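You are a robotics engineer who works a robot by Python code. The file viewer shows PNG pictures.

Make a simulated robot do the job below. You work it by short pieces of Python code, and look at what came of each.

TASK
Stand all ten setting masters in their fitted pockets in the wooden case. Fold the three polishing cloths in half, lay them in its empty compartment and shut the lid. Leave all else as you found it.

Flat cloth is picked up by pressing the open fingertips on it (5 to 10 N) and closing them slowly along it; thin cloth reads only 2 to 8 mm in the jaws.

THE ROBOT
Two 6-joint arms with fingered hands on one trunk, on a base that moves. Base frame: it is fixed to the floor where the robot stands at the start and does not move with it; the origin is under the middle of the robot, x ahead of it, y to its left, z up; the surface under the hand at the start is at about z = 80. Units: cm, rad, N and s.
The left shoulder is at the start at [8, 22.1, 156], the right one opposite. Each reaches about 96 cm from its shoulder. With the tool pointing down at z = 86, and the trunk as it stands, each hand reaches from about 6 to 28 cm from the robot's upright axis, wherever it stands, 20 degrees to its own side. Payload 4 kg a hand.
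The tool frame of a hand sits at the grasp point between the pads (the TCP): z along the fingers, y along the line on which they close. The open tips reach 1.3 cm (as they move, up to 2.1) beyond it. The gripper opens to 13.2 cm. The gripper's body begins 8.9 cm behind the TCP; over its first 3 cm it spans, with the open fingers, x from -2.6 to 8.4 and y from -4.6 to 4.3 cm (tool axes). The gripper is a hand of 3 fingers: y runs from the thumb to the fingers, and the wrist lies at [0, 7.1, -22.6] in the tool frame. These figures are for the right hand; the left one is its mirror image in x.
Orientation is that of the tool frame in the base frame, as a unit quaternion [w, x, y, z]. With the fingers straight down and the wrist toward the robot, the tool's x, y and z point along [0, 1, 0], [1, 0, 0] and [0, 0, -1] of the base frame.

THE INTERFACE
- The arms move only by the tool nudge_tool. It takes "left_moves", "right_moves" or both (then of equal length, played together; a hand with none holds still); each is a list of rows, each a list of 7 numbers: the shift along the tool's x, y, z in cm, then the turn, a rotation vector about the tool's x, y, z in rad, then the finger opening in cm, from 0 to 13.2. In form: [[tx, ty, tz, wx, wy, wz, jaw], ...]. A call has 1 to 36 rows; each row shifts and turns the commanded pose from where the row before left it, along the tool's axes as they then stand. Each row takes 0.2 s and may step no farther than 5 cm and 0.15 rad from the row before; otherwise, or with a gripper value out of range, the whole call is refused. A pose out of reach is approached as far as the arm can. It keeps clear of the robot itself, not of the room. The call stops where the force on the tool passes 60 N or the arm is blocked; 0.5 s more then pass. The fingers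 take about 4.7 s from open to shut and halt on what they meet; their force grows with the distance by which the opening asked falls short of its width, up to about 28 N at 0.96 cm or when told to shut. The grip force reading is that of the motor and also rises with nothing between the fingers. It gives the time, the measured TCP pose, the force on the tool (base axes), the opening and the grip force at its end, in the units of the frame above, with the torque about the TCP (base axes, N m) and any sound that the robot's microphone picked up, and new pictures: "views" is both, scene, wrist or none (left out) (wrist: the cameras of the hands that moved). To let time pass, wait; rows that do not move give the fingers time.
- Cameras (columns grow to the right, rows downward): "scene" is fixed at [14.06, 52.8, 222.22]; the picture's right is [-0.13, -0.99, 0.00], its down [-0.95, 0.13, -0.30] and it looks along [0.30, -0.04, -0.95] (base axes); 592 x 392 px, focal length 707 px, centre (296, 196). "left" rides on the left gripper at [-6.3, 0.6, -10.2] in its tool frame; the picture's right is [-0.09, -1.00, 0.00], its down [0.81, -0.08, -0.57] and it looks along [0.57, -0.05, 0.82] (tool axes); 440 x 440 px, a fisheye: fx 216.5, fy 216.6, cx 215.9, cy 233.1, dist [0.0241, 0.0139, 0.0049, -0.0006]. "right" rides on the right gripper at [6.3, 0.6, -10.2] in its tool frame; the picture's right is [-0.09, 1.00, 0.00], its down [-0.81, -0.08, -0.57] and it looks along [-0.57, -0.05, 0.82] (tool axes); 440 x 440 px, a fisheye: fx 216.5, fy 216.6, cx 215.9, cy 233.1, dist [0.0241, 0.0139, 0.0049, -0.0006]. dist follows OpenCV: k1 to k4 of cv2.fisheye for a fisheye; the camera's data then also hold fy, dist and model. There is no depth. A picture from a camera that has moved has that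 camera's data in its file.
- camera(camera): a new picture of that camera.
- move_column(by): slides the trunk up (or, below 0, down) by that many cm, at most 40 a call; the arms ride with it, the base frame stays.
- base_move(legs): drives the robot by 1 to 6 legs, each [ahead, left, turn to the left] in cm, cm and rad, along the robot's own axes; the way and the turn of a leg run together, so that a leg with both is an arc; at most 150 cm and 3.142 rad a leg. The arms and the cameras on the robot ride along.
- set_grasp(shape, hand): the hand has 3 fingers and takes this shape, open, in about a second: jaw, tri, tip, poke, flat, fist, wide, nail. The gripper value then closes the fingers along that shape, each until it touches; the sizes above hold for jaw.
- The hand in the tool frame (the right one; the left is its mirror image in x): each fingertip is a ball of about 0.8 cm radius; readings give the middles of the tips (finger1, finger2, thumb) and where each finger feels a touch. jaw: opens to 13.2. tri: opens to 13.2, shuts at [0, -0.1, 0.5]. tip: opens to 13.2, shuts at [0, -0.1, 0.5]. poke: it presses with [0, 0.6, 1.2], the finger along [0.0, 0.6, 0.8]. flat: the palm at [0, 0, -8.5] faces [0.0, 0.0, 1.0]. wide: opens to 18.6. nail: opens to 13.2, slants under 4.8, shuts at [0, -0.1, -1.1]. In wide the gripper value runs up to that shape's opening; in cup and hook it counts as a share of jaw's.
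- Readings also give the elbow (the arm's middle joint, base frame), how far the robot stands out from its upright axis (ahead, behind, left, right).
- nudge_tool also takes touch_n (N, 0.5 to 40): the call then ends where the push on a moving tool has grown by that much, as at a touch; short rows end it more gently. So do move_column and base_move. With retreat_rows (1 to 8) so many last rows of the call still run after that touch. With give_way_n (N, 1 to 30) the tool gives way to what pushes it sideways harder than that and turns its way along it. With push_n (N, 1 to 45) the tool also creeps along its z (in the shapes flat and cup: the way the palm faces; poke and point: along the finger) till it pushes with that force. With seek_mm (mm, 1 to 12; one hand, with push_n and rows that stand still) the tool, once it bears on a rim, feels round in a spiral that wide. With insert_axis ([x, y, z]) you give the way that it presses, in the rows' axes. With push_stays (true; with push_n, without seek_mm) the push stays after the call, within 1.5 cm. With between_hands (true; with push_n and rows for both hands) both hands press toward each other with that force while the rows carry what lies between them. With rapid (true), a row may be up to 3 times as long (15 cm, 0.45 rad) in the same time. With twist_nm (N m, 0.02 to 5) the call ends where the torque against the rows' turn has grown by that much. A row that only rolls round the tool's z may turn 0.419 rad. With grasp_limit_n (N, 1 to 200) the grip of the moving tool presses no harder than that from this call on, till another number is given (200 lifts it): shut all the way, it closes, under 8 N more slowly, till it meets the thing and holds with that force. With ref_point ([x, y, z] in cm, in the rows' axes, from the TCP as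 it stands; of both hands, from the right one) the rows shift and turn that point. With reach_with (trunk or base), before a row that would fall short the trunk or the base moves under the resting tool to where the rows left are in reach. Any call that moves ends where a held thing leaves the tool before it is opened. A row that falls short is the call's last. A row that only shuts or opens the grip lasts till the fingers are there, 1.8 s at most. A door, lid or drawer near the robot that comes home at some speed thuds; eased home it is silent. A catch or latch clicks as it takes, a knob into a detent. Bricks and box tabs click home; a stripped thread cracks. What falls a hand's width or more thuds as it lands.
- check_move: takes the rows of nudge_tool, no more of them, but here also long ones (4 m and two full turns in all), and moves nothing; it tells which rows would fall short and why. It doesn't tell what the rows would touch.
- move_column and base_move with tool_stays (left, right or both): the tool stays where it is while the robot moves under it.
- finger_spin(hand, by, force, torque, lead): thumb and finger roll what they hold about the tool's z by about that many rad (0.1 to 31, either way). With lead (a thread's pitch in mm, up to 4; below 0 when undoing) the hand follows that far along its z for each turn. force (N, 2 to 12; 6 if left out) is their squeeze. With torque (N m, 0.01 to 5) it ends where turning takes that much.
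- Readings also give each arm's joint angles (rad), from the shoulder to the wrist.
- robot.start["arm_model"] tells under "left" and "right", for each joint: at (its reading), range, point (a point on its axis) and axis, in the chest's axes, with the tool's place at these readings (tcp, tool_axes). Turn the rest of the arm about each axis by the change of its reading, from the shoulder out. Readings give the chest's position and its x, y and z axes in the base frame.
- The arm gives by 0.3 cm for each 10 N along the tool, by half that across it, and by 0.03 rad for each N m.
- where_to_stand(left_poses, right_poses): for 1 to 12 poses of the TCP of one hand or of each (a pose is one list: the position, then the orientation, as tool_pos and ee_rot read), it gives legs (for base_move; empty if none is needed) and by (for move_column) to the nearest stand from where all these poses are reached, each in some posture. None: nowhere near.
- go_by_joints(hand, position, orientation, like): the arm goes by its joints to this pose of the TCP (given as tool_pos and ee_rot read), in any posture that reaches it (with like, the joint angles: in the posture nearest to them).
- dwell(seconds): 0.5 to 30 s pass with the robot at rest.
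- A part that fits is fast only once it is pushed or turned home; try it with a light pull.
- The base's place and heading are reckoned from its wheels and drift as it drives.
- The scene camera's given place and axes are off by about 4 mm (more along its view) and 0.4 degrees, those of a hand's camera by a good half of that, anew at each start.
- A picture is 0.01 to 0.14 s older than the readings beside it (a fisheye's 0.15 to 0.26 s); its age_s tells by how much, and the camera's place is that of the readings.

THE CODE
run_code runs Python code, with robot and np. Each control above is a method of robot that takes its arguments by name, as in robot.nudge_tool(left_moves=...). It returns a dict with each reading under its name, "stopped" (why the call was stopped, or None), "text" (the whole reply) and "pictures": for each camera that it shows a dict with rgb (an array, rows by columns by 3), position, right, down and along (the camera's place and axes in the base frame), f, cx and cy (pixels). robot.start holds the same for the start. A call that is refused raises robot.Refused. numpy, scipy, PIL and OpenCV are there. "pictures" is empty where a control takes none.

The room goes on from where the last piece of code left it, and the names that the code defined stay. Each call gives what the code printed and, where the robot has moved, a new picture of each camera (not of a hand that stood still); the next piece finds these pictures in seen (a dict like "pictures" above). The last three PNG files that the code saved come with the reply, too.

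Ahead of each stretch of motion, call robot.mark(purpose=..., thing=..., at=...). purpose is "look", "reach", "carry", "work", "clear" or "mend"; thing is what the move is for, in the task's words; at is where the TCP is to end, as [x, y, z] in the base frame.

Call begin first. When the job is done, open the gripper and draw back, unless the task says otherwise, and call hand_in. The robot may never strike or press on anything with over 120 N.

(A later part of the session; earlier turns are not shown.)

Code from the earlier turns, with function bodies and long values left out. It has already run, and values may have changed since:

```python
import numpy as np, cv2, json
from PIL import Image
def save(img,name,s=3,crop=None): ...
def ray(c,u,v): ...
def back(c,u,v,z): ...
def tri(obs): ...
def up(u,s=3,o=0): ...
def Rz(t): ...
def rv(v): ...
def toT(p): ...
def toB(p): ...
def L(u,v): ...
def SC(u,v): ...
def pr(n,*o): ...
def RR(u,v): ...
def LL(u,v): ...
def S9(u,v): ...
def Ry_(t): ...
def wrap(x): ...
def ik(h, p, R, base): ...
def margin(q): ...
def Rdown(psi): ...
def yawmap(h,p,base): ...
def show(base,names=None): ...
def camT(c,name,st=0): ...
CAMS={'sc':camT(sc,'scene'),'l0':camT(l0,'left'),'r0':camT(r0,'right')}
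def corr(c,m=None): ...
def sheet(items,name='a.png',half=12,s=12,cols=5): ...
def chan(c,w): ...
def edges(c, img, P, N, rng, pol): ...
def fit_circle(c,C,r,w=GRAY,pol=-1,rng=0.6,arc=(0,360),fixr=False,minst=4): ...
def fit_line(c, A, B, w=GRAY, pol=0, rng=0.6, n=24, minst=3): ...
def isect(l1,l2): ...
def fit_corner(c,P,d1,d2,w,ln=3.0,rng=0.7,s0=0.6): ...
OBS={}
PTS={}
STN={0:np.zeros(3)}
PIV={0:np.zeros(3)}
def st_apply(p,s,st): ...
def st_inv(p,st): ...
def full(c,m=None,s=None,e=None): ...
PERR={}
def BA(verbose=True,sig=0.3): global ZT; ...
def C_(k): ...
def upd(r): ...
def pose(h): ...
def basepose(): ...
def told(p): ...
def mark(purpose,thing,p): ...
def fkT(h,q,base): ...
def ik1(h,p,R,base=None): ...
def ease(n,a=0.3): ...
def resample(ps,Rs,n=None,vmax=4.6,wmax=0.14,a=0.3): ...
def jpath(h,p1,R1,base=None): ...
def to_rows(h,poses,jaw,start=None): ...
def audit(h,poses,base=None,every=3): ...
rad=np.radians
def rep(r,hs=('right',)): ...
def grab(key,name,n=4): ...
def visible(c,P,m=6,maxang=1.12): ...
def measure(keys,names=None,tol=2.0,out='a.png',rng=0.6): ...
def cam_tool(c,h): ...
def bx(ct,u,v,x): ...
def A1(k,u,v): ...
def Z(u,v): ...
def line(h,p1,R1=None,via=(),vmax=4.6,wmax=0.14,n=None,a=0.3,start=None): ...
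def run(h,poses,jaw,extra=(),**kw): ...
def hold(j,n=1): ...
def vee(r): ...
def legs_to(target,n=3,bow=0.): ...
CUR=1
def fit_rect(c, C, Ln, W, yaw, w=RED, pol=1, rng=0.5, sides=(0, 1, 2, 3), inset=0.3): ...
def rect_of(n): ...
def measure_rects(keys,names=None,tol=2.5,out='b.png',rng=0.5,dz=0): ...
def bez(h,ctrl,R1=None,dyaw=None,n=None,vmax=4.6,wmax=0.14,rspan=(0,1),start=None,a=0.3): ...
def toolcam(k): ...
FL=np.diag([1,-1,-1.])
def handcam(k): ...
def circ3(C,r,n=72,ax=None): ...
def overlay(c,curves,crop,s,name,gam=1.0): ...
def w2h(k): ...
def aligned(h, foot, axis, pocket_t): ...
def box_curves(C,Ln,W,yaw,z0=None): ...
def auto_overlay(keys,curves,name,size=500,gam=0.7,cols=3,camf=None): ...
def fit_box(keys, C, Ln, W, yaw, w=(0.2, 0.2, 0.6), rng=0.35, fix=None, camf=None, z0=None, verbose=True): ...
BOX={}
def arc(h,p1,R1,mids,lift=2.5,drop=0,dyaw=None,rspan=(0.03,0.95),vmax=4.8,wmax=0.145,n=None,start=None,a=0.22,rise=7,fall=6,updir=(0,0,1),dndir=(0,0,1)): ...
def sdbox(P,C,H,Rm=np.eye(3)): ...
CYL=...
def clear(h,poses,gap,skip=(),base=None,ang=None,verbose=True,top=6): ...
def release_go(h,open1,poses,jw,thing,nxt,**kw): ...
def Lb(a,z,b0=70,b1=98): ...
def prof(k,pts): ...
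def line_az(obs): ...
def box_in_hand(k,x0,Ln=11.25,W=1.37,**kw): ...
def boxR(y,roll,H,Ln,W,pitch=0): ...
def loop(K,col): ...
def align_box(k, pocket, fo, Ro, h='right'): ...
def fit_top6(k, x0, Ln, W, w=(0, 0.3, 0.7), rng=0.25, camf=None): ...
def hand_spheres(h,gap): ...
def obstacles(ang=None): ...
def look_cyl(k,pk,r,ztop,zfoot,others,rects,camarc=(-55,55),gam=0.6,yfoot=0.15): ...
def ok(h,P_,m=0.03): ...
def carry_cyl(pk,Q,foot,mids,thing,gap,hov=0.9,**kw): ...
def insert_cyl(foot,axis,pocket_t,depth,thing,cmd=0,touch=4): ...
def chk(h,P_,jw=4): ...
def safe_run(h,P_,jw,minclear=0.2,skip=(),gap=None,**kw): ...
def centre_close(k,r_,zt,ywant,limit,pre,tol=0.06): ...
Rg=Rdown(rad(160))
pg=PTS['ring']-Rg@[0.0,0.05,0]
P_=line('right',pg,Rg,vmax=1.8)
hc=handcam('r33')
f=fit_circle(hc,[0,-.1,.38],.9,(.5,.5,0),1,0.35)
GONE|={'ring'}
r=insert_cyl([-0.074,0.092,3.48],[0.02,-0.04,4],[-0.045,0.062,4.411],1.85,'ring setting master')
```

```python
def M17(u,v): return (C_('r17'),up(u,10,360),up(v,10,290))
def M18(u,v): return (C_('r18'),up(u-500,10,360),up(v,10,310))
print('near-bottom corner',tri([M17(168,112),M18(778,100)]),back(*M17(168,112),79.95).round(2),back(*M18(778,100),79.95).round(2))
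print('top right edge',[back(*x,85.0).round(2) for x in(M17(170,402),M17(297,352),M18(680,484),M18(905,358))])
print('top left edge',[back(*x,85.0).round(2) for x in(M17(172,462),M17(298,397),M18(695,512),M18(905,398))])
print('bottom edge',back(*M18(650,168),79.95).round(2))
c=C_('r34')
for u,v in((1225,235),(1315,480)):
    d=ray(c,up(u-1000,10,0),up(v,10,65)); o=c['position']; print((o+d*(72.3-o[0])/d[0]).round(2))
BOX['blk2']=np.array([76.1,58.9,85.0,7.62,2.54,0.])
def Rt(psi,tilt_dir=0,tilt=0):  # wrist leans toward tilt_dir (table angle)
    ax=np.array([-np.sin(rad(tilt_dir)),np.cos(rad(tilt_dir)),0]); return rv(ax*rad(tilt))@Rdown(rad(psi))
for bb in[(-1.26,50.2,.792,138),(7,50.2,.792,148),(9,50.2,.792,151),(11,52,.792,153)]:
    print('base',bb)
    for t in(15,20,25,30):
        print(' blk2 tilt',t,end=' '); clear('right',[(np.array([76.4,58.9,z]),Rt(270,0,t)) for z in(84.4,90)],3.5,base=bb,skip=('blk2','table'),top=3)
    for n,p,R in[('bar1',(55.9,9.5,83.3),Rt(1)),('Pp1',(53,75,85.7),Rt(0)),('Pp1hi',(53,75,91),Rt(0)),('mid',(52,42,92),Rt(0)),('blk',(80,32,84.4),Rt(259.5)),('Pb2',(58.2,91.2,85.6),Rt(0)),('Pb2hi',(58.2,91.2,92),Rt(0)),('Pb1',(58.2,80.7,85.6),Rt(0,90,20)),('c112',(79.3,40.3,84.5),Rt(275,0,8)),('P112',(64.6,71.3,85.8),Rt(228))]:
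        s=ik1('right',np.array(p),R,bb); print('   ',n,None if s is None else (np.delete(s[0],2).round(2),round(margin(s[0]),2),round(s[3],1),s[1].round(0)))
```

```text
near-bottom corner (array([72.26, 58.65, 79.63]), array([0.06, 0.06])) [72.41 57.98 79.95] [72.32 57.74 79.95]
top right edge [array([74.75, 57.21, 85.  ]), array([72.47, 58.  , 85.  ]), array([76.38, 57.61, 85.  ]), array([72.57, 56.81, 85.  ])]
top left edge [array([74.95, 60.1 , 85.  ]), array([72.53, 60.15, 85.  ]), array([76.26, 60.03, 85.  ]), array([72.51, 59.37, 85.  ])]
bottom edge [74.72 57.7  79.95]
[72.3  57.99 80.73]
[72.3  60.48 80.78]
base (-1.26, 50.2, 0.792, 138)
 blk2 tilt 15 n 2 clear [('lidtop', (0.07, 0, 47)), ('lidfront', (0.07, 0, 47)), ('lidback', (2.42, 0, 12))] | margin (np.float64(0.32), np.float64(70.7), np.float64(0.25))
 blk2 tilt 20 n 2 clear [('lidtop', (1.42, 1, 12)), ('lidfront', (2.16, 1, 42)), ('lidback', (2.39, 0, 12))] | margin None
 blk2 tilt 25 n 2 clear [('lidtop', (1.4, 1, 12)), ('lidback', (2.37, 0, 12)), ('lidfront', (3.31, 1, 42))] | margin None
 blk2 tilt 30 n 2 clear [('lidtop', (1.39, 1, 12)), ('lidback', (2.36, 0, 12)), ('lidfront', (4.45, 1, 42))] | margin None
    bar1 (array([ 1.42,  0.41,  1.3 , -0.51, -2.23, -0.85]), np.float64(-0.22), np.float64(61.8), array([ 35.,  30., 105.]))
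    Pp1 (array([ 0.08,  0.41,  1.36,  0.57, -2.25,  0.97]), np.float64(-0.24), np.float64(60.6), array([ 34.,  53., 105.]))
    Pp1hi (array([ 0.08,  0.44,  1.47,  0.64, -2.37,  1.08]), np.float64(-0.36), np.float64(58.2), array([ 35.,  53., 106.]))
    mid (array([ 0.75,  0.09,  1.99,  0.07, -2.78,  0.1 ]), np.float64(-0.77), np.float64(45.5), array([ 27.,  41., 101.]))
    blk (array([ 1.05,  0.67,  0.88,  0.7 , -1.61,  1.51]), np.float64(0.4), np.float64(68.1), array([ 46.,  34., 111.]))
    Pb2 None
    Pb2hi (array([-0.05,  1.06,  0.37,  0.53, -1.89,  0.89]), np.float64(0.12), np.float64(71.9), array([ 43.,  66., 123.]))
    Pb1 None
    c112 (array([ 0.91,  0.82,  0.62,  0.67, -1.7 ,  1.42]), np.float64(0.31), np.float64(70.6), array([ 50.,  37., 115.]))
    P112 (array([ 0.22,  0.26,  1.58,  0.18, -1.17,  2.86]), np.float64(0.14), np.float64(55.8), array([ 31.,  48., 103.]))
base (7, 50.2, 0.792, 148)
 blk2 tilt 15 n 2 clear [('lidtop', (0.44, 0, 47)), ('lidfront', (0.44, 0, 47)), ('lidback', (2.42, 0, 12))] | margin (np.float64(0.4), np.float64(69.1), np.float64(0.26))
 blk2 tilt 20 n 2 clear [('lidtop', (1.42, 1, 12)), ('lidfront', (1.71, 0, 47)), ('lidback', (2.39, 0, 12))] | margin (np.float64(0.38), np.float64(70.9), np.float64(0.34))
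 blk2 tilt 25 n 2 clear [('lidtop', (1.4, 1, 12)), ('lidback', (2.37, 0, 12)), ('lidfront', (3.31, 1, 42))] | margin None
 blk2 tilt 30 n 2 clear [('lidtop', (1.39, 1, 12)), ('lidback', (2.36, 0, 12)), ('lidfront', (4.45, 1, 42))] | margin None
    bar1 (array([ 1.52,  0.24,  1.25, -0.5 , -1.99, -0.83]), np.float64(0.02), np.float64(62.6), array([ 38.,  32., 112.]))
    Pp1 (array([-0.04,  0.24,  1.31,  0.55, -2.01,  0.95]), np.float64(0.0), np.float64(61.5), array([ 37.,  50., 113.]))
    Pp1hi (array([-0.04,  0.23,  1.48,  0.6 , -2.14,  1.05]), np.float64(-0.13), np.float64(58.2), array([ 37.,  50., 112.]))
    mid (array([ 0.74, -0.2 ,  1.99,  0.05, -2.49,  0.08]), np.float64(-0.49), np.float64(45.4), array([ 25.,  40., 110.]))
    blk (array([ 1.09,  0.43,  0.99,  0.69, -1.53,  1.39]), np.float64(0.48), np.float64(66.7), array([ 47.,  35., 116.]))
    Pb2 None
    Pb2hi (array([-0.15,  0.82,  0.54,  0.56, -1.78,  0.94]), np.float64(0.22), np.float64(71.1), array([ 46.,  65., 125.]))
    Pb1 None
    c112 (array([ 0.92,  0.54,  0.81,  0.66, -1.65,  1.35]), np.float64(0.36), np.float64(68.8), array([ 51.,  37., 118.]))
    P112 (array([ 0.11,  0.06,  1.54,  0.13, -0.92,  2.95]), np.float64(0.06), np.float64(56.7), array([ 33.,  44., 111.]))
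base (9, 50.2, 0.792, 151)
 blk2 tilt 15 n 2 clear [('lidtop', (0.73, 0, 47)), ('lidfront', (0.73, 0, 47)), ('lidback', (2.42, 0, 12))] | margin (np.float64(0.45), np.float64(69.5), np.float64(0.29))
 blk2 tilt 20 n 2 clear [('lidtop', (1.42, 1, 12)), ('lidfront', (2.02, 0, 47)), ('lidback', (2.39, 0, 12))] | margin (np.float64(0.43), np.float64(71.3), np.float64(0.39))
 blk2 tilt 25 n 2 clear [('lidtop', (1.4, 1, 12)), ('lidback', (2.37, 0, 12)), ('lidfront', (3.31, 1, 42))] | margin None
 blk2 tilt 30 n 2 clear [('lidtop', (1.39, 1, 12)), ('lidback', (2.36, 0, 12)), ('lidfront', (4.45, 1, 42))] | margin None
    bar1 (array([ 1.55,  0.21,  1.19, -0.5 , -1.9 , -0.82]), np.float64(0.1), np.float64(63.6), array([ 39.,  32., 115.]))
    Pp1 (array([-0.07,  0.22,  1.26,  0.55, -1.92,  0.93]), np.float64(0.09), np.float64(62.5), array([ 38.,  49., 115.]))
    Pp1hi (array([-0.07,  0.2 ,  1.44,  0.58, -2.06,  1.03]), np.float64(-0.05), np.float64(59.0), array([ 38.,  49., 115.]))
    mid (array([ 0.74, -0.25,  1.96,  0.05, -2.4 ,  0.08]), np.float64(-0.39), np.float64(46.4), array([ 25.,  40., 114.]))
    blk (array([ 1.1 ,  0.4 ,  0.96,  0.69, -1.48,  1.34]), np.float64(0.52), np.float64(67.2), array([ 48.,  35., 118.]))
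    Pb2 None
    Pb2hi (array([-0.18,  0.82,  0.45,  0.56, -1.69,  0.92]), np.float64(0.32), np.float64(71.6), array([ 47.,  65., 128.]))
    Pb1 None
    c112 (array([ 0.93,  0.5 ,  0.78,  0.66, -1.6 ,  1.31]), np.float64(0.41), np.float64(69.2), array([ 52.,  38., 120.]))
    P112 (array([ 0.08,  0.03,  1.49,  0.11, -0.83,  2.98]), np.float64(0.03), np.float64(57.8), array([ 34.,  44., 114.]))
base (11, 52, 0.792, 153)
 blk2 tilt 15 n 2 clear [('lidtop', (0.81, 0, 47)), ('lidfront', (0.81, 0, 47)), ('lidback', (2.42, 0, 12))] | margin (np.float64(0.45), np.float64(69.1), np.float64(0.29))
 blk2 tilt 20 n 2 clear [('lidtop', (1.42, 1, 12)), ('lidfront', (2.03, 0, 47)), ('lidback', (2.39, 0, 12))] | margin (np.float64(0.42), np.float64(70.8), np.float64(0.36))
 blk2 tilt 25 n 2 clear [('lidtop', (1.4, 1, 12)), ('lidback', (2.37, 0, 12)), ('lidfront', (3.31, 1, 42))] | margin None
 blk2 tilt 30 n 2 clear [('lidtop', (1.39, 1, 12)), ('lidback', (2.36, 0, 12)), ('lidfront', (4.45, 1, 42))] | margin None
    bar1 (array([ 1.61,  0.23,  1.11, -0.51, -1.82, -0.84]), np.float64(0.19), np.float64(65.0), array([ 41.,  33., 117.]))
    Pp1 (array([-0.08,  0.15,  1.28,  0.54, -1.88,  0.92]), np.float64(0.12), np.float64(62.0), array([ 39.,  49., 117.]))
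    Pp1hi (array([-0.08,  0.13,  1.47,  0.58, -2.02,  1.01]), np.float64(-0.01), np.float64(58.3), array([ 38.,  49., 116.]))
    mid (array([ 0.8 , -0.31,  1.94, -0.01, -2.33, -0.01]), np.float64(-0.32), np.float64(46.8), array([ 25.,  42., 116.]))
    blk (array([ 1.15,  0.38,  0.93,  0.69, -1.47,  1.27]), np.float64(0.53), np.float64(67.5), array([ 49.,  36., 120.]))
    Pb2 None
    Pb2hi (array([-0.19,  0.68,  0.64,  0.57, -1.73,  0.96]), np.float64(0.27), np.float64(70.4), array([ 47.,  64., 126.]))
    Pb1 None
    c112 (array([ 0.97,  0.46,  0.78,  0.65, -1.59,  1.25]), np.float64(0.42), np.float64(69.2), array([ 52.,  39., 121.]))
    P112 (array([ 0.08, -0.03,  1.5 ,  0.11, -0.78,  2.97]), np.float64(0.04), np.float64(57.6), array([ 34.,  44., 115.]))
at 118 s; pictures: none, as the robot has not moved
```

```python
def toRobot(P):
    b=basepose(); return (Rz(-b[2])@(np.asarray(P)-[b[0],b[1],0])).round(1)
P,res=tri([A1('r32',977,421),A1('l6',332,275)]); print('estop',toRobot(P),res)
for nm,o in[('col front-left foot',[A1('r32',1052,265),A1('l6',243,183)]),('col front-right foot',[A1('r32',848,150),A1('l6',152,312)])]:
    P,res=tri(o); print(nm,toRobot(P),res)
c=C_('r32')
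for u,v in((1020,228),(1250,222),(1055,255),(1280,268),(900,170),(1130,100),(862,140),(965,5)):
    d=ray(c,up(u),up(v)); print((u,v),[toRobot(c['position']+d*(z-c['position'][2])/d[2]) for z in(25,50,70)])
NB=(9,50.2,rad(50),152)
for n,p,R in[('bar1',(55.9,9.5,83.3),Rt(1)),('bar1hi',(55.9,9.5,88),Rt(1)),('Pp1',(53,75,85.7),Rt(0)),('Pp1hi',(53,75,89),Rt(0)),('mid',(55,42,92),Rt(0,180,20)),('blk',(80,32,84.4),Rt(259.5)),('Pb1',(58.2,80.7,85.6),Rt(0)),('Pb1hi',(58.2,80.7,92),Rt(0)),('Pb2',(58.2,91.2,85.6),Rt(180,270,20)),('c112',(79.3,40.3,84.5),Rt(275)),('P112',(64.6,71.3,85.8),Rt(240)),('blk2',(76.2,58.9,84.4),Rt(270,0,20))]:
    s=ik1('right',np.array(p),R,NB); print('   ',n,None if s is None else (np.delete(s[0],2).round(2),round(margin(s[0]),2),round(s[3],1),s[1].round(0)),clear('right',[(np.array(p),R)],3,base=NB,verbose=False,skip=('table','insert','blk2','blk','c112','bar1'),top=2))
```

```text
estop [14.8 13.4 25.6] [0.03 0.03]
col front-left foot [-5.9 13.3 25.5] [0.12 0.12]
col front-right foot [ -6.5 -12.7  24.1] [0.28 0.28]
(1020, 228) [array([-7.8,  8.1, 25. ]), array([ 0.6, -3.9, 50. ]), array([  7.4, -13.5,  70. ])]
(1250, 222) [array([-28.5,  37.6,  25. ]), array([-12.9,  15.5,  50. ]), array([-0.5, -2.2, 70. ])]
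(1055, 255) [array([-7.5, 13.5, 25. ]), array([ 0.9, -0.4, 50. ]), array([  7.6, -11.4,  70. ])]
(1280, 268) [array([-27. ,  45.8,  25. ]), array([-11.9,  20.9,  50. ]), array([ 0.1,  0.9, 70. ])]
(900, 170) [array([-6.6, -7.1, 25. ]), array([  1.5, -13.9,  50. ]), array([  7.9, -19.3,  70. ])]
(1130, 100) [array([-29.8,  14.3,  25. ]), array([-13.8,   0.2,  50. ]), array([ -1. , -11.1,  70. ])]
(862, 140) [array([ -7.6, -12.1,  25. ]), array([  0.8, -17.1,  50. ]), array([  7.5, -21.2,  70. ])]
(965, 5) [array([-27.7,  -7.6,  25. ]), array([-12.4, -14.2,  50. ]), array([ -0.2, -19.5,  70. ])]
    bar1 (array([ 1.67,  0.24,  1.12, -0.51, -1.85, -0.83]), np.float64(0.16), np.float64(64.8), array([ 40.,  33., 117.])) [('wallR', (20.5, 0, 41)), ('front', (21.26, 0, 41))]
    bar1hi (array([ 1.67,  0.21,  1.31, -0.53, -1.98, -0.91]), np.float64(0.03), np.float64(61.6), array([ 39.,  34., 116.])) [('lidfront', (22.2, 0, 49)), ('lidR', (22.2, 0, 49))]
    Pp1 (array([ 0.02,  0.17,  1.29,  0.54, -1.92,  0.91]), np.float64(0.09), np.float64(61.9), array([ 38.,  50., 116.])) [('front', (-0.28, 0, 24)), ('c114', (5.45, 0, 7))]
    Pp1hi (array([ 0.02,  0.15,  1.41,  0.56, -2.  ,  0.97]), np.float64(0.0), np.float64(59.6), array([ 37.,  49., 116.])) [('front', (2.99, 0, 24)), ('div', (6.71, 0, 12))]
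    mid (array([ 0.88, -0.42,  2.08, -0.  , -2.01, -0.01]), np.float64(-0.01), np.float64(42.9), array([ 20.,  42., 116.])) [('front', (5.72, 0, 24)), ('wallR', (6.77, 0, 24))]
    blk (array([ 1.22,  0.41,  0.91,  0.69, -1.48,  1.28]), np.float64(0.53), np.float64(67.7), array([ 48.,  36., 119.])) [('lidtop', (3.21, 0, 42)), ('lidR', (3.21, 0, 42))]
    Pb1 (array([ 0.03,  0.42,  0.92,  0.52, -1.82,  0.85]), np.float64(0.19), np.float64(67.6), array([ 44.,  56., 119.])) [('c114', (1.21, 0, 15)), ('lidfront', (1.78, 0, 46))]
    Pb1hi (array([ 0.03,  0.37,  1.19,  0.56, -2.  ,  0.97]), np.float64(0.0), np.float64(63.7), array([ 43.,  55., 119.])) [('c114', (5.15, 0, 12)), ('c1', (5.45, 0, 0))]
    Pb2 (array([-0.25,  0.25,  1.14, -0.65, -0.88, -1.6 ]), np.float64(1.11), np.float64(64.4), array([ 37.,  54., 117.])) [('bar2', (1.01, 0, 2)), ('c34', (1.54, 0, 29))]
    c112 (array([ 1.05,  0.37,  0.97,  0.67, -1.56,  1.22]), np.float64(0.44), np.float64(66.9), array([ 48.,  39., 118.])) [('lidtop', (0.69, 0, 43)), ('lidfront', (0.69, 0, 43))]
    P112 (array([ 0.22,  0.  ,  1.5 ,  0.33, -0.87,  2.62]), np.float64(0.38), np.float64(57.7), array([ 34.,  45., 115.])) [('div', (0.71, 0, 0)), ('back', (0.89, 0, 24))]
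    blk2 (array([ 0.69,  0.58,  0.57,  0.76, -1.41,  1.65]), np.float64(0.53), np.float64(71.0), array([ 55.,  46., 123.])) [('lidtop', (1.84, 0, 47)), ('lidfront', (1.84, 0, 47))]
at 118 s; pictures: none, as the robot has not moved
```

```python
NB=(12.5,50.2,rad(50),156); CYL['ring']=(58.18,71.62,2.25,85.0); GONE|={'Pring'}
def via_base(p,R,nb):
    b=basepose(); Q=Rz(b[2]-nb[2]); return Q@(np.asarray(p)-[nb[0],nb[1],nb[3]])+[b[0],b[1],b[3]],Q@R
mark('clear','ring setting master',pose('right')[0]+[0,0,12])
r=rep(robot.nudge_tool(right_moves=hold(4.6,1),views='none'))
r=rep(robot.move_column(by=12))
grab('r35','right'); save(CAMS['r35']['rgb'],'b.png',3)
x=BOX['bar1']; ph=np.array([x[0],x[1],88.0]); Rh=Rdown(x[5]-np.pi/2)
p1,R1=via_base(ph,Rh,(*NB[:3],basepose()[3])); print(p1)
P_=arc('right',p1,R1,[(60,35,95)],lift=0,rise=0,fall=3,dyaw=wrap(np.arctan2(R1[1,1],R1[0,1])-rad(172)),rspan=(0,1),wmax=0.148,a=0.2)
clear('right',P_,4); print(chk('right',P_)); audit('right',P_)
```

```text
t 119.2 stopped: None
 right p [58.29 71.53 84.79] yaw 171.9 z-axis [-0.009  0.003 -1.   ] F [-0.1 -0.2  0. ] T [ 0.04 -0.    0.01] gap 4.55 grip 0.0 
 left_mean force: [-0.77, 0.26, -0.51] | right_mean force: [0.11, -0.25, -1.46] | right_fingertips: [[1.16, 3.02, 0.41], [-1.21, 3.15, 0.47], [0.01, -3.23, 0.41]] | right joints allow a turn about the tool's z of: [1.396, -0.698] | base [ -1.262  50.226   0.792 144.03 ]
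t 121.1 stopped: None
 right p [58.24 71.51 96.67] yaw 171.9 z-axis [-0.009  0.003 -1.   ] F [ 0.  -0.2  0. ] T [0.03 0.01 0.  ] gap 4.6 grip 0.1 
 right_fingertips: [[1.16, 3.11, 0.57], [-1.21, 3.15, 0.47], [0.01, -3.23, 0.41]] | base [ -1.262  50.226   0.792 156.   ]
[38.70620213  6.22426194 88.        ]
n 26 clear [('table', (6.78, 25, 0)), ('lidfront', (7.09, 0, 31)), ('wallR', (7.6, 14, 0)), ('front', (7.61, 14, 0)), ('lidtop', (9.08, 0, 31)), ('bar1', (9.74, 20, 12))] | margin (np.float64(0.09), np.float64(62.6), np.float64(0.1))
every row is in reach
0 tcp [58.3 70.4 96.6] q [ 0.01  0.16  1.51 -0.57 -1.27 -2.13] m 0.73 D 57.5 el [ 27.  47. 120.] wr [ 51.  72. 119.]
3 tcp [57.9 63.3 96.2] q [ 0.11  0.06  1.62 -0.61 -1.36 -2.02] m 0.65 D 55.0 el [ 25.  44. 119.] wr [ 52.  66. 119.]
6 tcp [56.6 53.6 95.5] q [ 0.27 -0.05  1.72 -0.67 -1.5  -1.82] m 0.51 D 52.6 el [ 22.  42. 118.] wr [ 52.  59. 118.]
9 tcp [54.9 45.1 94.8] q [ 0.46 -0.1   1.76 -0.69 -1.64 -1.62] m 0.37 D 51.7 el [ 20.  40. 118.] wr [ 53.  52. 117.]
12 tcp [52.7 37.2 94.1] q [ 0.68 -0.13  1.76 -0.69 -1.75 -1.45] m 0.26 D 51.7 el [ 19.  40. 118.] wr [ 53.  44. 117.]
15 tcp [50.2 29.4 93.2] q [ 0.94 -0.11  1.72 -0.66 -1.84 -1.29] m 0.17 D 52.6 el [ 20.  41. 118.] wr [ 54.  35. 116.]
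18 tcp [46.9 21.4 92.1] q [ 1.22 -0.06  1.63 -0.63 -1.9  -1.15] m 0.11 D 54.7 el [ 22.  40. 118.] wr [ 53.  25. 115.]
21 tcp [42.7 12.8 90.6] q [ 1.52  0.04  1.47 -0.58 -1.92 -1.02] m 0.09 D 58.2 el [ 24.  37. 119.] wr [ 50.  14. 113.]
24 tcp [39.1  6.8 88.7] q [ 1.71  0.15  1.29 -0.55 -1.88 -0.93] m 0.13 D 61.8 el [ 26.  33. 119.] wr [ 46.   7. 111.]
25 tcp [38.7  6.2 88. ] q [ 1.73  0.16  1.25 -0.54 -1.86 -0.91] m 0.14 D 62.6 el [ 26.  32. 120.] wr [ 46.   6. 111.]
at 121 s; pictures: scene, right, left, b.png
```

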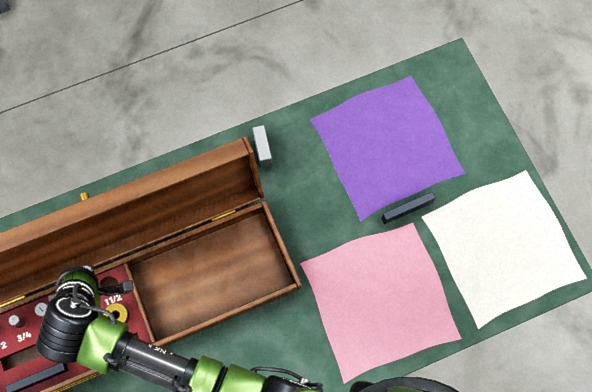

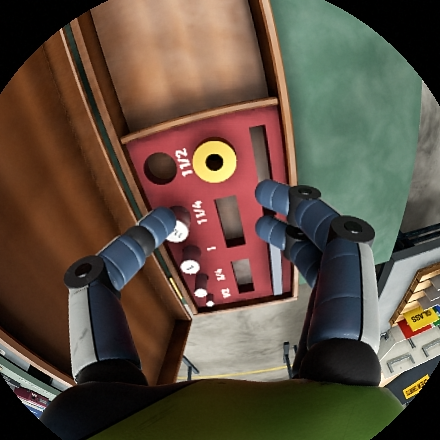

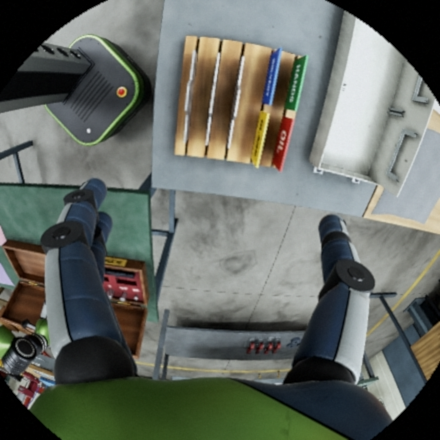

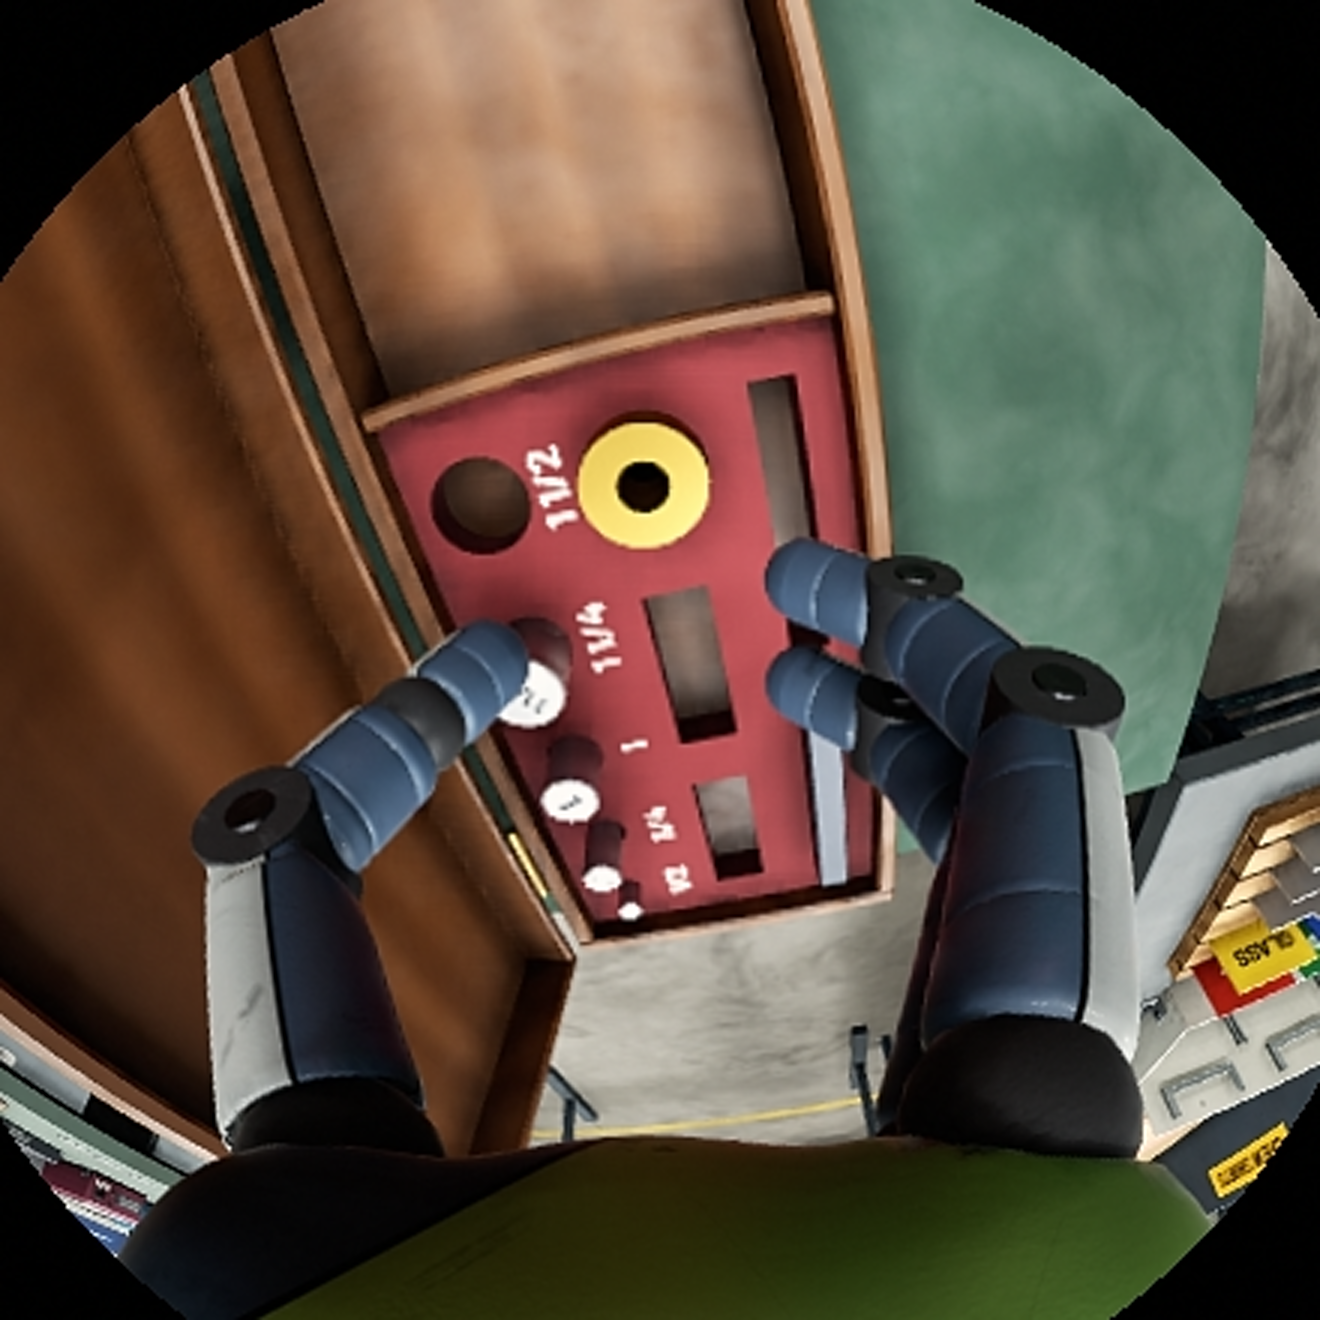

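```python
def new_station():
    global CUR
    STN[CUR+1]=STN[CUR].copy(); PIV[CUR+1]=PIV[CUR].copy(); CUR+=1
mark('reach','bar setting master',ph)
r=run('right',P_,4.0)
r=rep(robot.base_move(legs=legs_to(NB,1)))
new_station()
grab('r36','right'); save(CAMS['r36']['rgb'],'c.png',3)
measure(['r36'],['whFL','piFR','puNL','piFL','puNR','whFR','puFL','piNL','whNL','whNR'],tol=12,rng=1.1)
```

```text
t 127.4 stopped: None
 right p [38.82  6.21 87.84] yaw 356.7 z-axis [ 0.003  0.002 -1.   ] F [ 0.1  0.3 -0.1] T [-0.04  0.01  0.01] gap 4.1 grip 0.0 
 right_fingertips: [[1.22, 2.78, 0.56], [-1.2, 2.8, 0.48], [0.05, -3.02, 0.42]] | right joints allow a turn about the tool's z of: [0.349, -1.92] | base [ -1.262  50.226   0.792 155.97 ]
t 129.6 stopped: None
 right p [55.71  9.55 87.89] yaw 1.1 z-axis [ 0.006  0.002 -1.   ] F [-0.  -0.1  0.1] T [ 0.02 -0.01  0.  ] gap 4.1 grip 0.2 
 right_fingertips: [[1.22, 2.78, 0.56], [-1.2, 2.8, 0.48], [0.05, -3.02, 0.42]] | base [ 12.171  50.475   0.868 155.97 ]
at 130 s; pictures: scene, right, left, c.png, a.png
```

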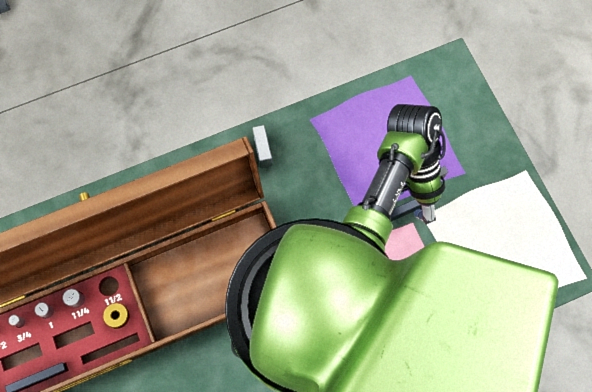

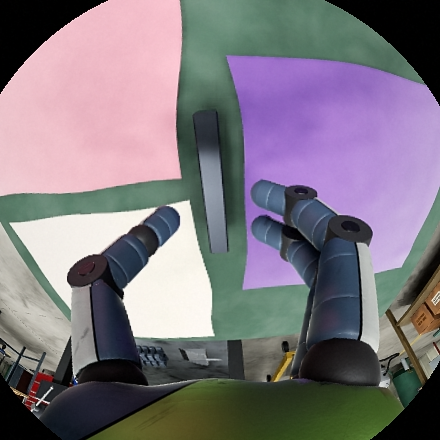

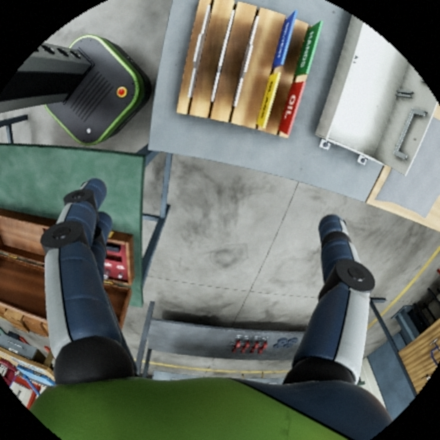

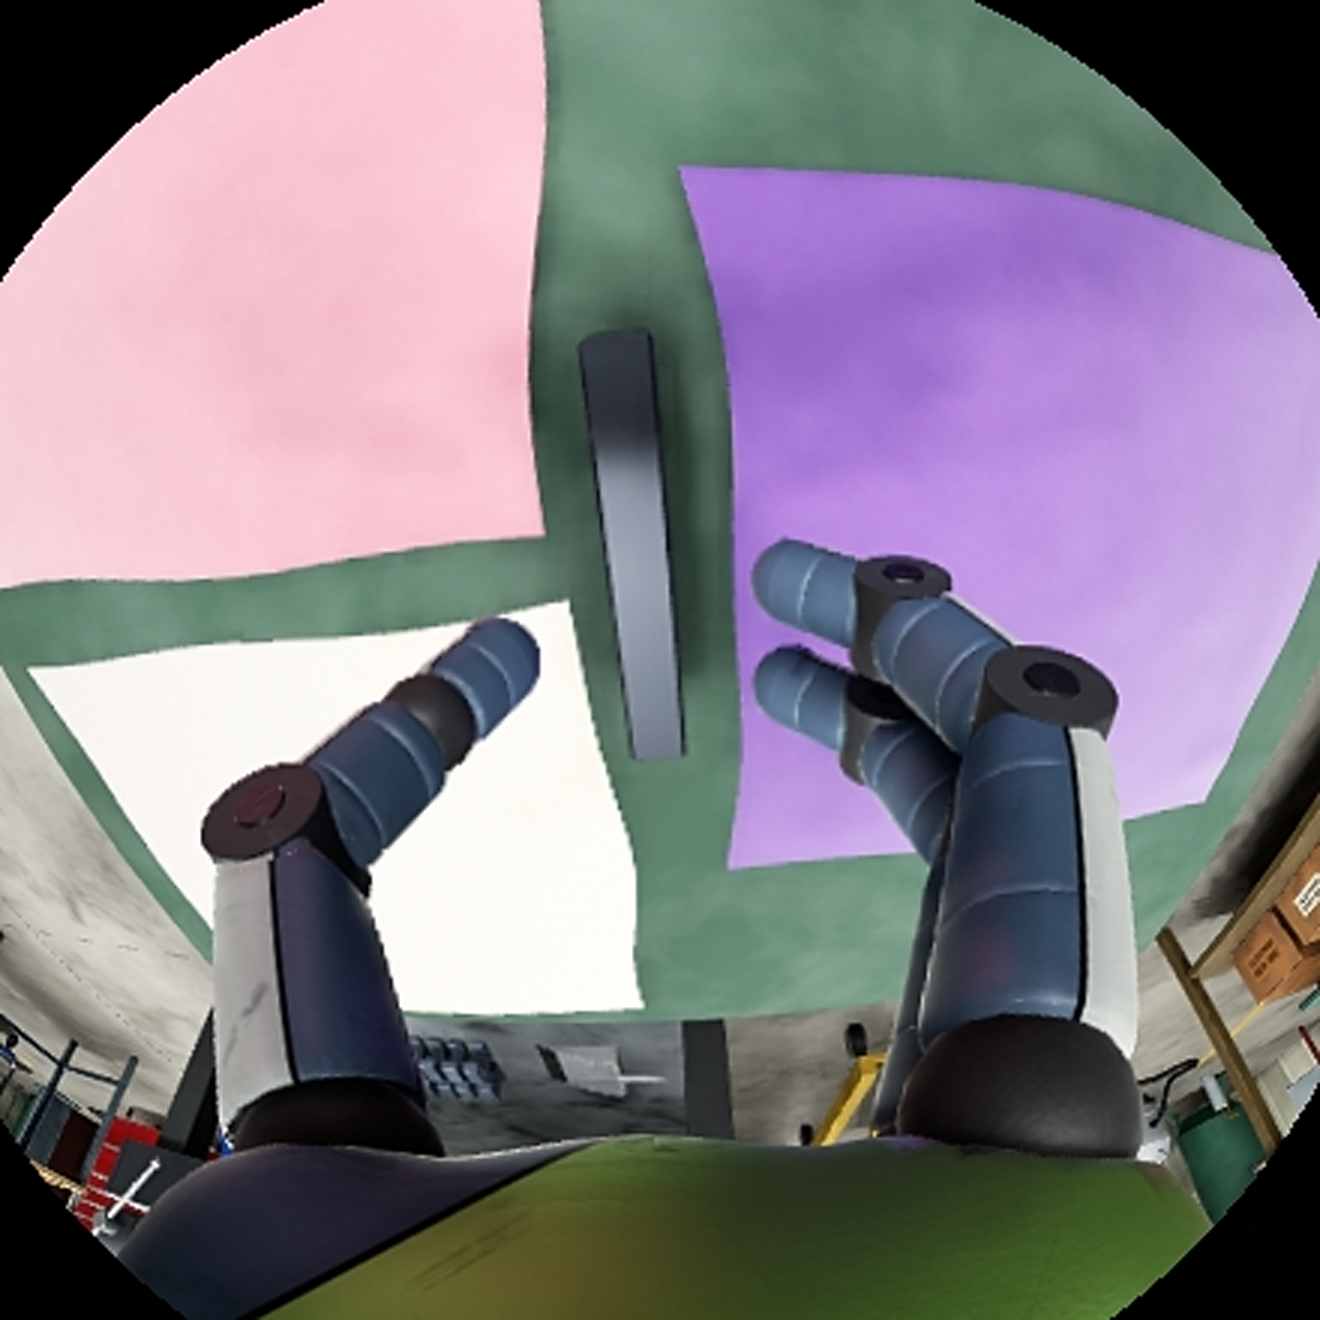

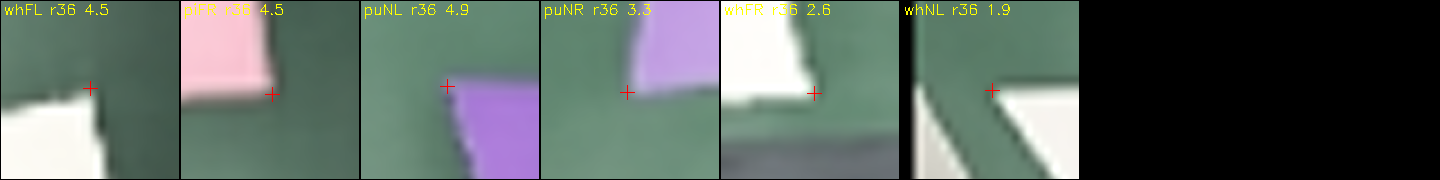

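```python
measure(['r36'],['puFR'],tol=6,out=None); BA([])
x=fit_box(['r36'],[*BOX['bar1'][:2],83.7],11.25,1.37,BOX['bar1'][5],fix={2:83.7},w=(0,.3,.7),rng=0.3); BOX['bar1']=x
auto_overlay(['r36'],box_curves(x[:3],*x[3:]),'a.png',800)
Rg=Rdown(x[5]-np.pi/2); pg=x[:3]-Rg@[0,0.02,0]; pg[2]=83.42
mark('reach','bar setting master',pg)
r=safe_run('right',line('right',pg,Rg,vmax=1.8),2.7,skip=('bar1',)); print(pg)
grab('r37','right'); z=fit_top6('r37',[0,-.02,.28,0,0],11.25,1.37)
```

```text
ZT 79.9 +- 0.14 {0: array([0., 0., 0.]), 1: array([-0.2481,  1.0374,  0.0126]), 2: array([0.0566, 1.1559, 0.0147])}
scene [ 0.26 -0.04  0.3 ] [-0.0033  0.0015  0.0027] +- [0.25 0.25 0.14]
left [ 0.08  0.06 -0.01] [ 0.0007 -0.0002 -0.0008] +- [0.08 0.09 0.12]
right [0.08 0.06 0.01] [-0.0014 -0.0006  0.0016] +- [0.03 0.08 0.11]
rms {'l0': 0.14, 'l1': 0.18, 'r0': 0.15, 'r1': 0.14, 'r10': 0.28, 'r13': 0.18, 'r14': 0.06, 'r16': 0.05, 'r17': 0.08, 'r2': 0.12, 'r20': 0.08, 'r21': 0.07, 'r24': 0.08, 'r26': 0.11, 'r27': 0.07, 'r28': 0.06, 'r29': 0.07, 'r3': 0.2, 'r31': 0.07, 'r32': 0.04, 'r34': 0.17, 'r36': 0.2, 'r6': 0.09, 'r7': 0.08, 'r8': 0.07, 'r9': 0.22, 'sc': 0.11, 'sc1': 0.12, 'sc6': 0.14}
box [55.9   9.65 83.7  11.47  1.37] yaw 91.07 n 68 mad px 0.13
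n 4 clear [('table', (2.2, 3, 0)), ('wallR', (20.42, 3, 41)), ('lidfront', (21.05, 3, 49)), ('lidR', (21.05, 3, 49)), ('front', (21.17, 3, 41)), ('lidtop', (22.74, 3, 47))] | margin (np.float64(0.14), np.float64(66.1), np.float64(0.07))
t 130.9 stopped: None
 right p [55.97  9.64 83.38] yaw 1.3 z-axis [ 0.003  0.002 -1.   ] F [-0.2  0.3  0.3] T [-0.04 -0.03  0.02] gap 2.62 grip 0.0 
 right_fingertips: [[1.17, 2.08, 0.45], [-1.14, 2.13, 0.54], [-0.04, -2.18, 0.36]] | right joints allow a turn about the tool's z of: [0.873, -1.92] | base [ 12.507  50.531   0.87  155.97 ]
[55.88008129  9.65077853 83.42      ]
r37 top [-0.05 -0.28  0.27] yaw -0.33 pitch -0.87 mad 0.13 [ 9 44  6 44]
at 131 s; pictures: scene, right, a.png
```

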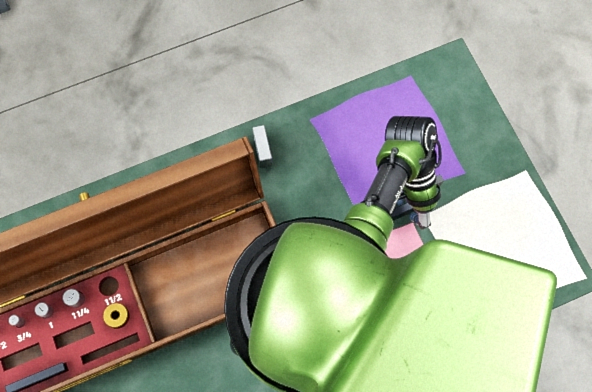

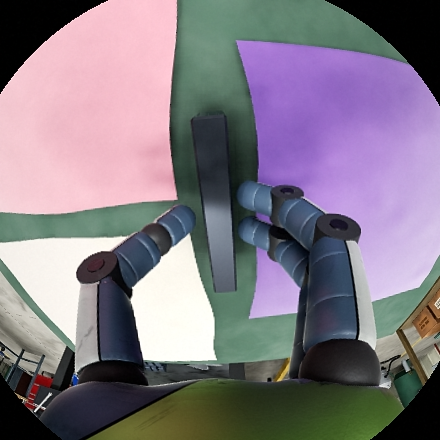

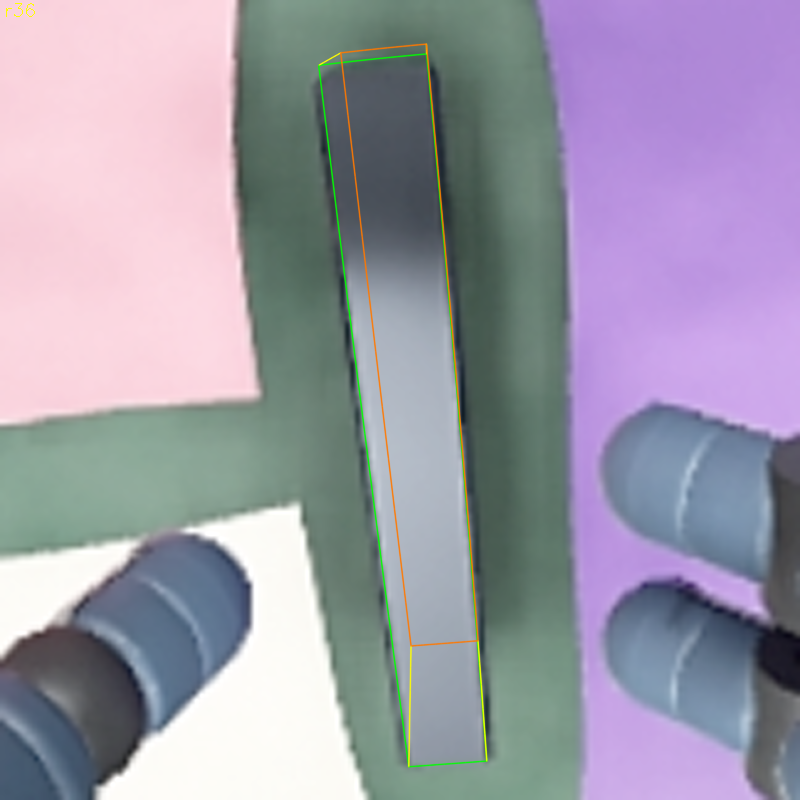

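```python
measure(['r37'],['piFR','puNL','puNR','whFR','puFR','whNL'],tol=8,rng=0.8); BA([]); print(PERR['r36'].round(3),PERR['r37'].round(3))
r=rep(robot.nudge_tool(right_moves=[[float(z[0]),float(-z[1]-0.04),0.03,0,0,float(-z[3]),2.5]]+hold(2.5,1)+hold(0,2),grasp_limit_n=22,views='none'))
grab('r38','right'); z=fit_top6('r38',[0,-.08,.3,0,0],11.25,1.37)
auto_overlay(['r38'],box_curves(z[:3],11.25,1.37,z[3],z0=z[2]-3.8),'b.png',900,camf=handcam)
```

```text
ZT 79.89 +- 0.14 {0: array([0., 0., 0.]), 1: array([-0.2433,  1.0412,  0.0126]), 2: array([-0.0491,  1.1462,  0.0149])}
scene [ 0.28 -0.02  0.31] [-0.0032  0.0013  0.0028] +- [0.25 0.25 0.14]
left [ 0.08  0.07 -0.01] [ 0.0008 -0.0001 -0.0008] +- [0.08 0.09 0.12]
right [0.09 0.05 0.01] [-0.0014 -0.0007  0.0016] +- [0.03 0.08 0.11]
rms {'l0': 0.14, 'l1': 0.2, 'r0': 0.14, 'r1': 0.14, 'r10': 0.28, 'r13': 0.18, 'r14': 0.06, 'r16': 0.06, 'r17': 0.08, 'r2': 0.12, 'r20': 0.08, 'r21': 0.07, 'r24': 0.08, 'r26': 0.11, 'r27': 0.07, 'r28': 0.06, 'r29': 0.08, 'r3': 0.2, 'r31': 0.07, 'r32': 0.04, 'r34': 0.17, 'r36': 0.19, 'r37': 0.2, 'r6': 0.09, 'r7': 0.08, 'r8': 0.07, 'r9': 0.21, 'sc': 0.13, 'sc1': 0.14, 'sc6': 0.14}
[ 0.079 -0.04   0.036  0.    -0.     0.   ] [-0.079  0.013  0.002  0.    -0.001 -0.   ]
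t 133.2 stopped: None
 right p [56.11  9.64 83.26] yaw 0.8 z-axis [ 0.003  0.002 -1.   ] F [0.8 0.6 0.4] T [-0.03 -0.08  0.01] gap 1.27 grip 21.9 
 left_mean force: [-1.02, 0.48, -0.68] | right_mean force: [0.16, 0.64, 0.41] | right_fingertips: [[1.23, 1.35, 0.52], [-1.2, 1.37, 0.39], [0.05, -1.43, 0.3]] | right_touch: [[1.12, 0.83, 0.51], [-1.15, 0.76, 0.52], [0.0, -0.83, 0.31]] | right joints allow a turn about the tool's z of: [0.873, -1.92] | base [ 12.403  50.514   0.871 155.96 ]
r38 top [-0.03 -0.12  0.45] yaw 0.20 pitch -0.86 mad 0.15 [ 4 45  7 44]
at 133 s; pictures: scene, right, a.png, b.png
```

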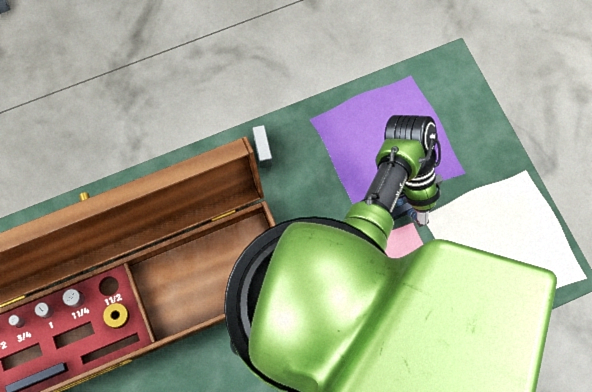

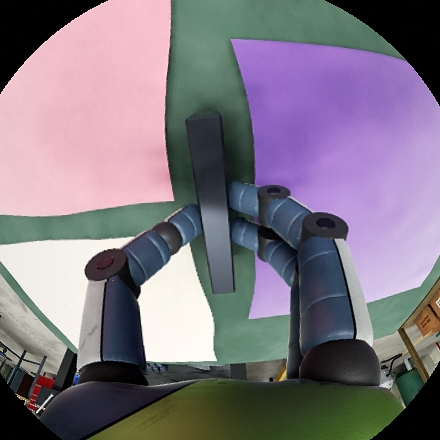

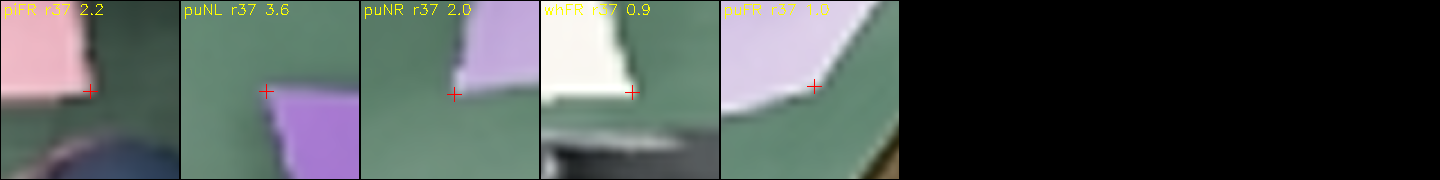

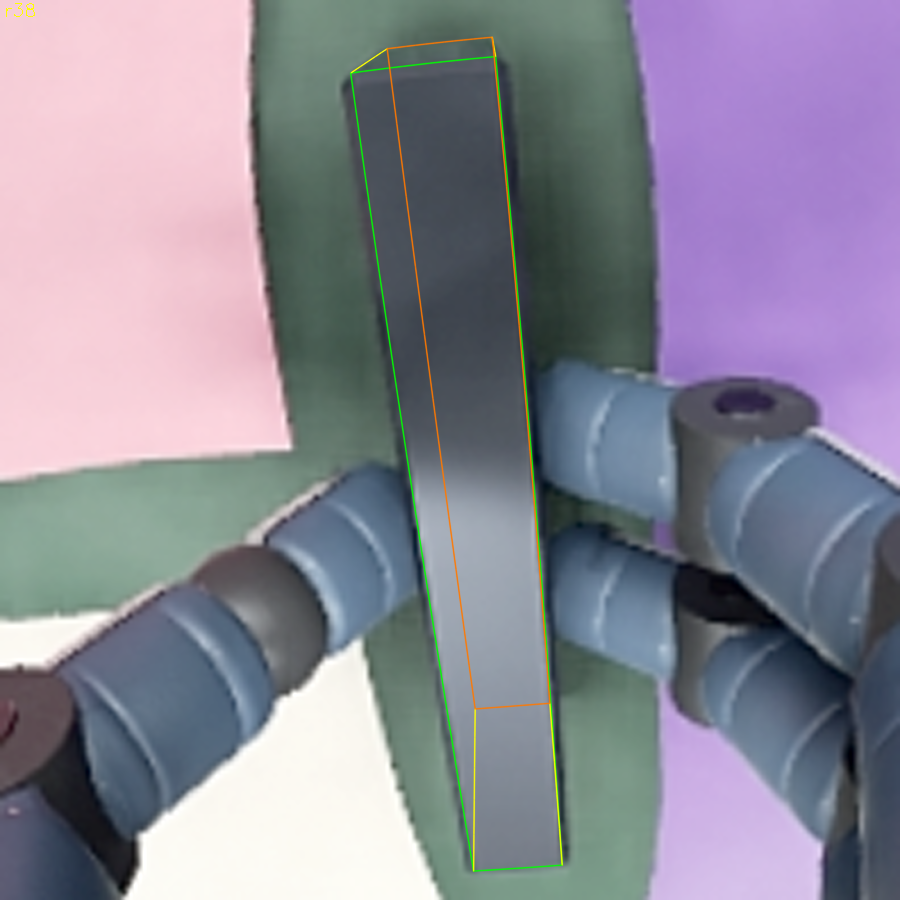

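```python
def tilted(P_,tmax,dirdeg=180,s0=0.02,s1=0.98,pw=1.0):
    ps=np.array([p for p,_ in P_]); s=np.r_[0,np.cumsum(np.linalg.norm(np.diff(ps,axis=0),axis=1))]; s/=s[-1]
    u=np.clip((s-s0)/(s1-s0),0,1); ax=np.array([-np.sin(rad(dirdeg)),np.cos(rad(dirdeg)),0])
    return [(p,rv(ax*rad(tmax)*np.sin(np.pi*x)**pw)@R) for (p,R),x in zip(P_,u)]
C,Ln,W,yaw=rect_of('Pp1'); print(C,Ln,W,np.degrees(yaw))
Rp=Rdown(yaw-np.pi/2); pp=C+[0,0,1.0+3.4]-Rp@[-0.1,0.05,0]
held=BOX.pop('bar1'); BOX['bar2']=np.array([53.0,89.25,84.9,11.43,1.59,rad(90)])
base_=arc('right',pp,Rp,[(68,22,92),(68,58,92)],lift=2,drop=1.3,rise=6,fall=5,vmax=4.3,a=0.28)
for t in(10,14,18):
    P_=tilted(base_,t,s0=0.03,s1=0.97); clear('right',P_,1.3,skip=('table',)); print(chk('right',P_)[:150])
print(np.round([p for p,_ in P_[::2]],1))
```

```text
[52.99560121 74.93168478 83.0844934 ] 11.518102494956475 1.7592058525156566 89.85789182034529
n 23 clear [('front', (1.67, 22, 24)), ('ring', (2.09, 22, 12)), ('lidR', (2.25, 9, 7)), ('insert', (3.1, 22, 0)), ('lidtop', (4.75, 9, 7)), ('lidfront', (5.44, 10, 22))] | margin (np.float64(-0.11), np.float64(65.7), np.float64(0.16))
right hand would fall short: row 7, 8, 9, 10, 11, 12, 13, 14, 15, 16, 17, 18, 19 (row 7: joint 5 at its end (1 is at the shoulder); short by 3.1 cm an
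n 23 clear [('front', (1.67, 22, 24)), ('ring', (2.09, 22, 12)), ('lidR', (2.66, 9, 7)), ('insert', (3.1, 22, 0)), ('lidtop', (5.16, 9, 7)), ('wallR', (5.37, 9, 24))] | margin (np.float64(-0.04), np.float64(65.7), np.float64(0.16))
right hand would fall short: row 8, 10, 12, 14, 15, 16 (row 8: joint 5 at its end (1 is at the shoulder); short by 1.2 cm and 0.0 rad; another posture
n 23 clear [('front', (1.67, 22, 24)), ('ring', (2.09, 22, 12)), ('lidR', (3.08, 9, 7)), ('insert', (3.1, 22, 0)), ('wallR', (5.29, 9, 24)), ('lidtop', (5.58, 9, 7))] | margin (np.float64(0.01), np.float64(65.7), np.float64(0.16))
every row is in reach
[[56.1  9.6 84.2]
 [56.8 10.5 87.4]
 [59.2 15.2 89.5]
 [61.5 22.8 90.7]
 [62.7 31.2 91.4]
 [63.  39.7 91.8]
 [62.3 48.2 92. ]
 [60.8 56.6 92.1]
 [58.3 64.8 91.9]
 [55.5 71.  91.3]
 [53.2 74.7 89.8]
 [52.9 75.  87.5]]
at 133 s; pictures: scene
```

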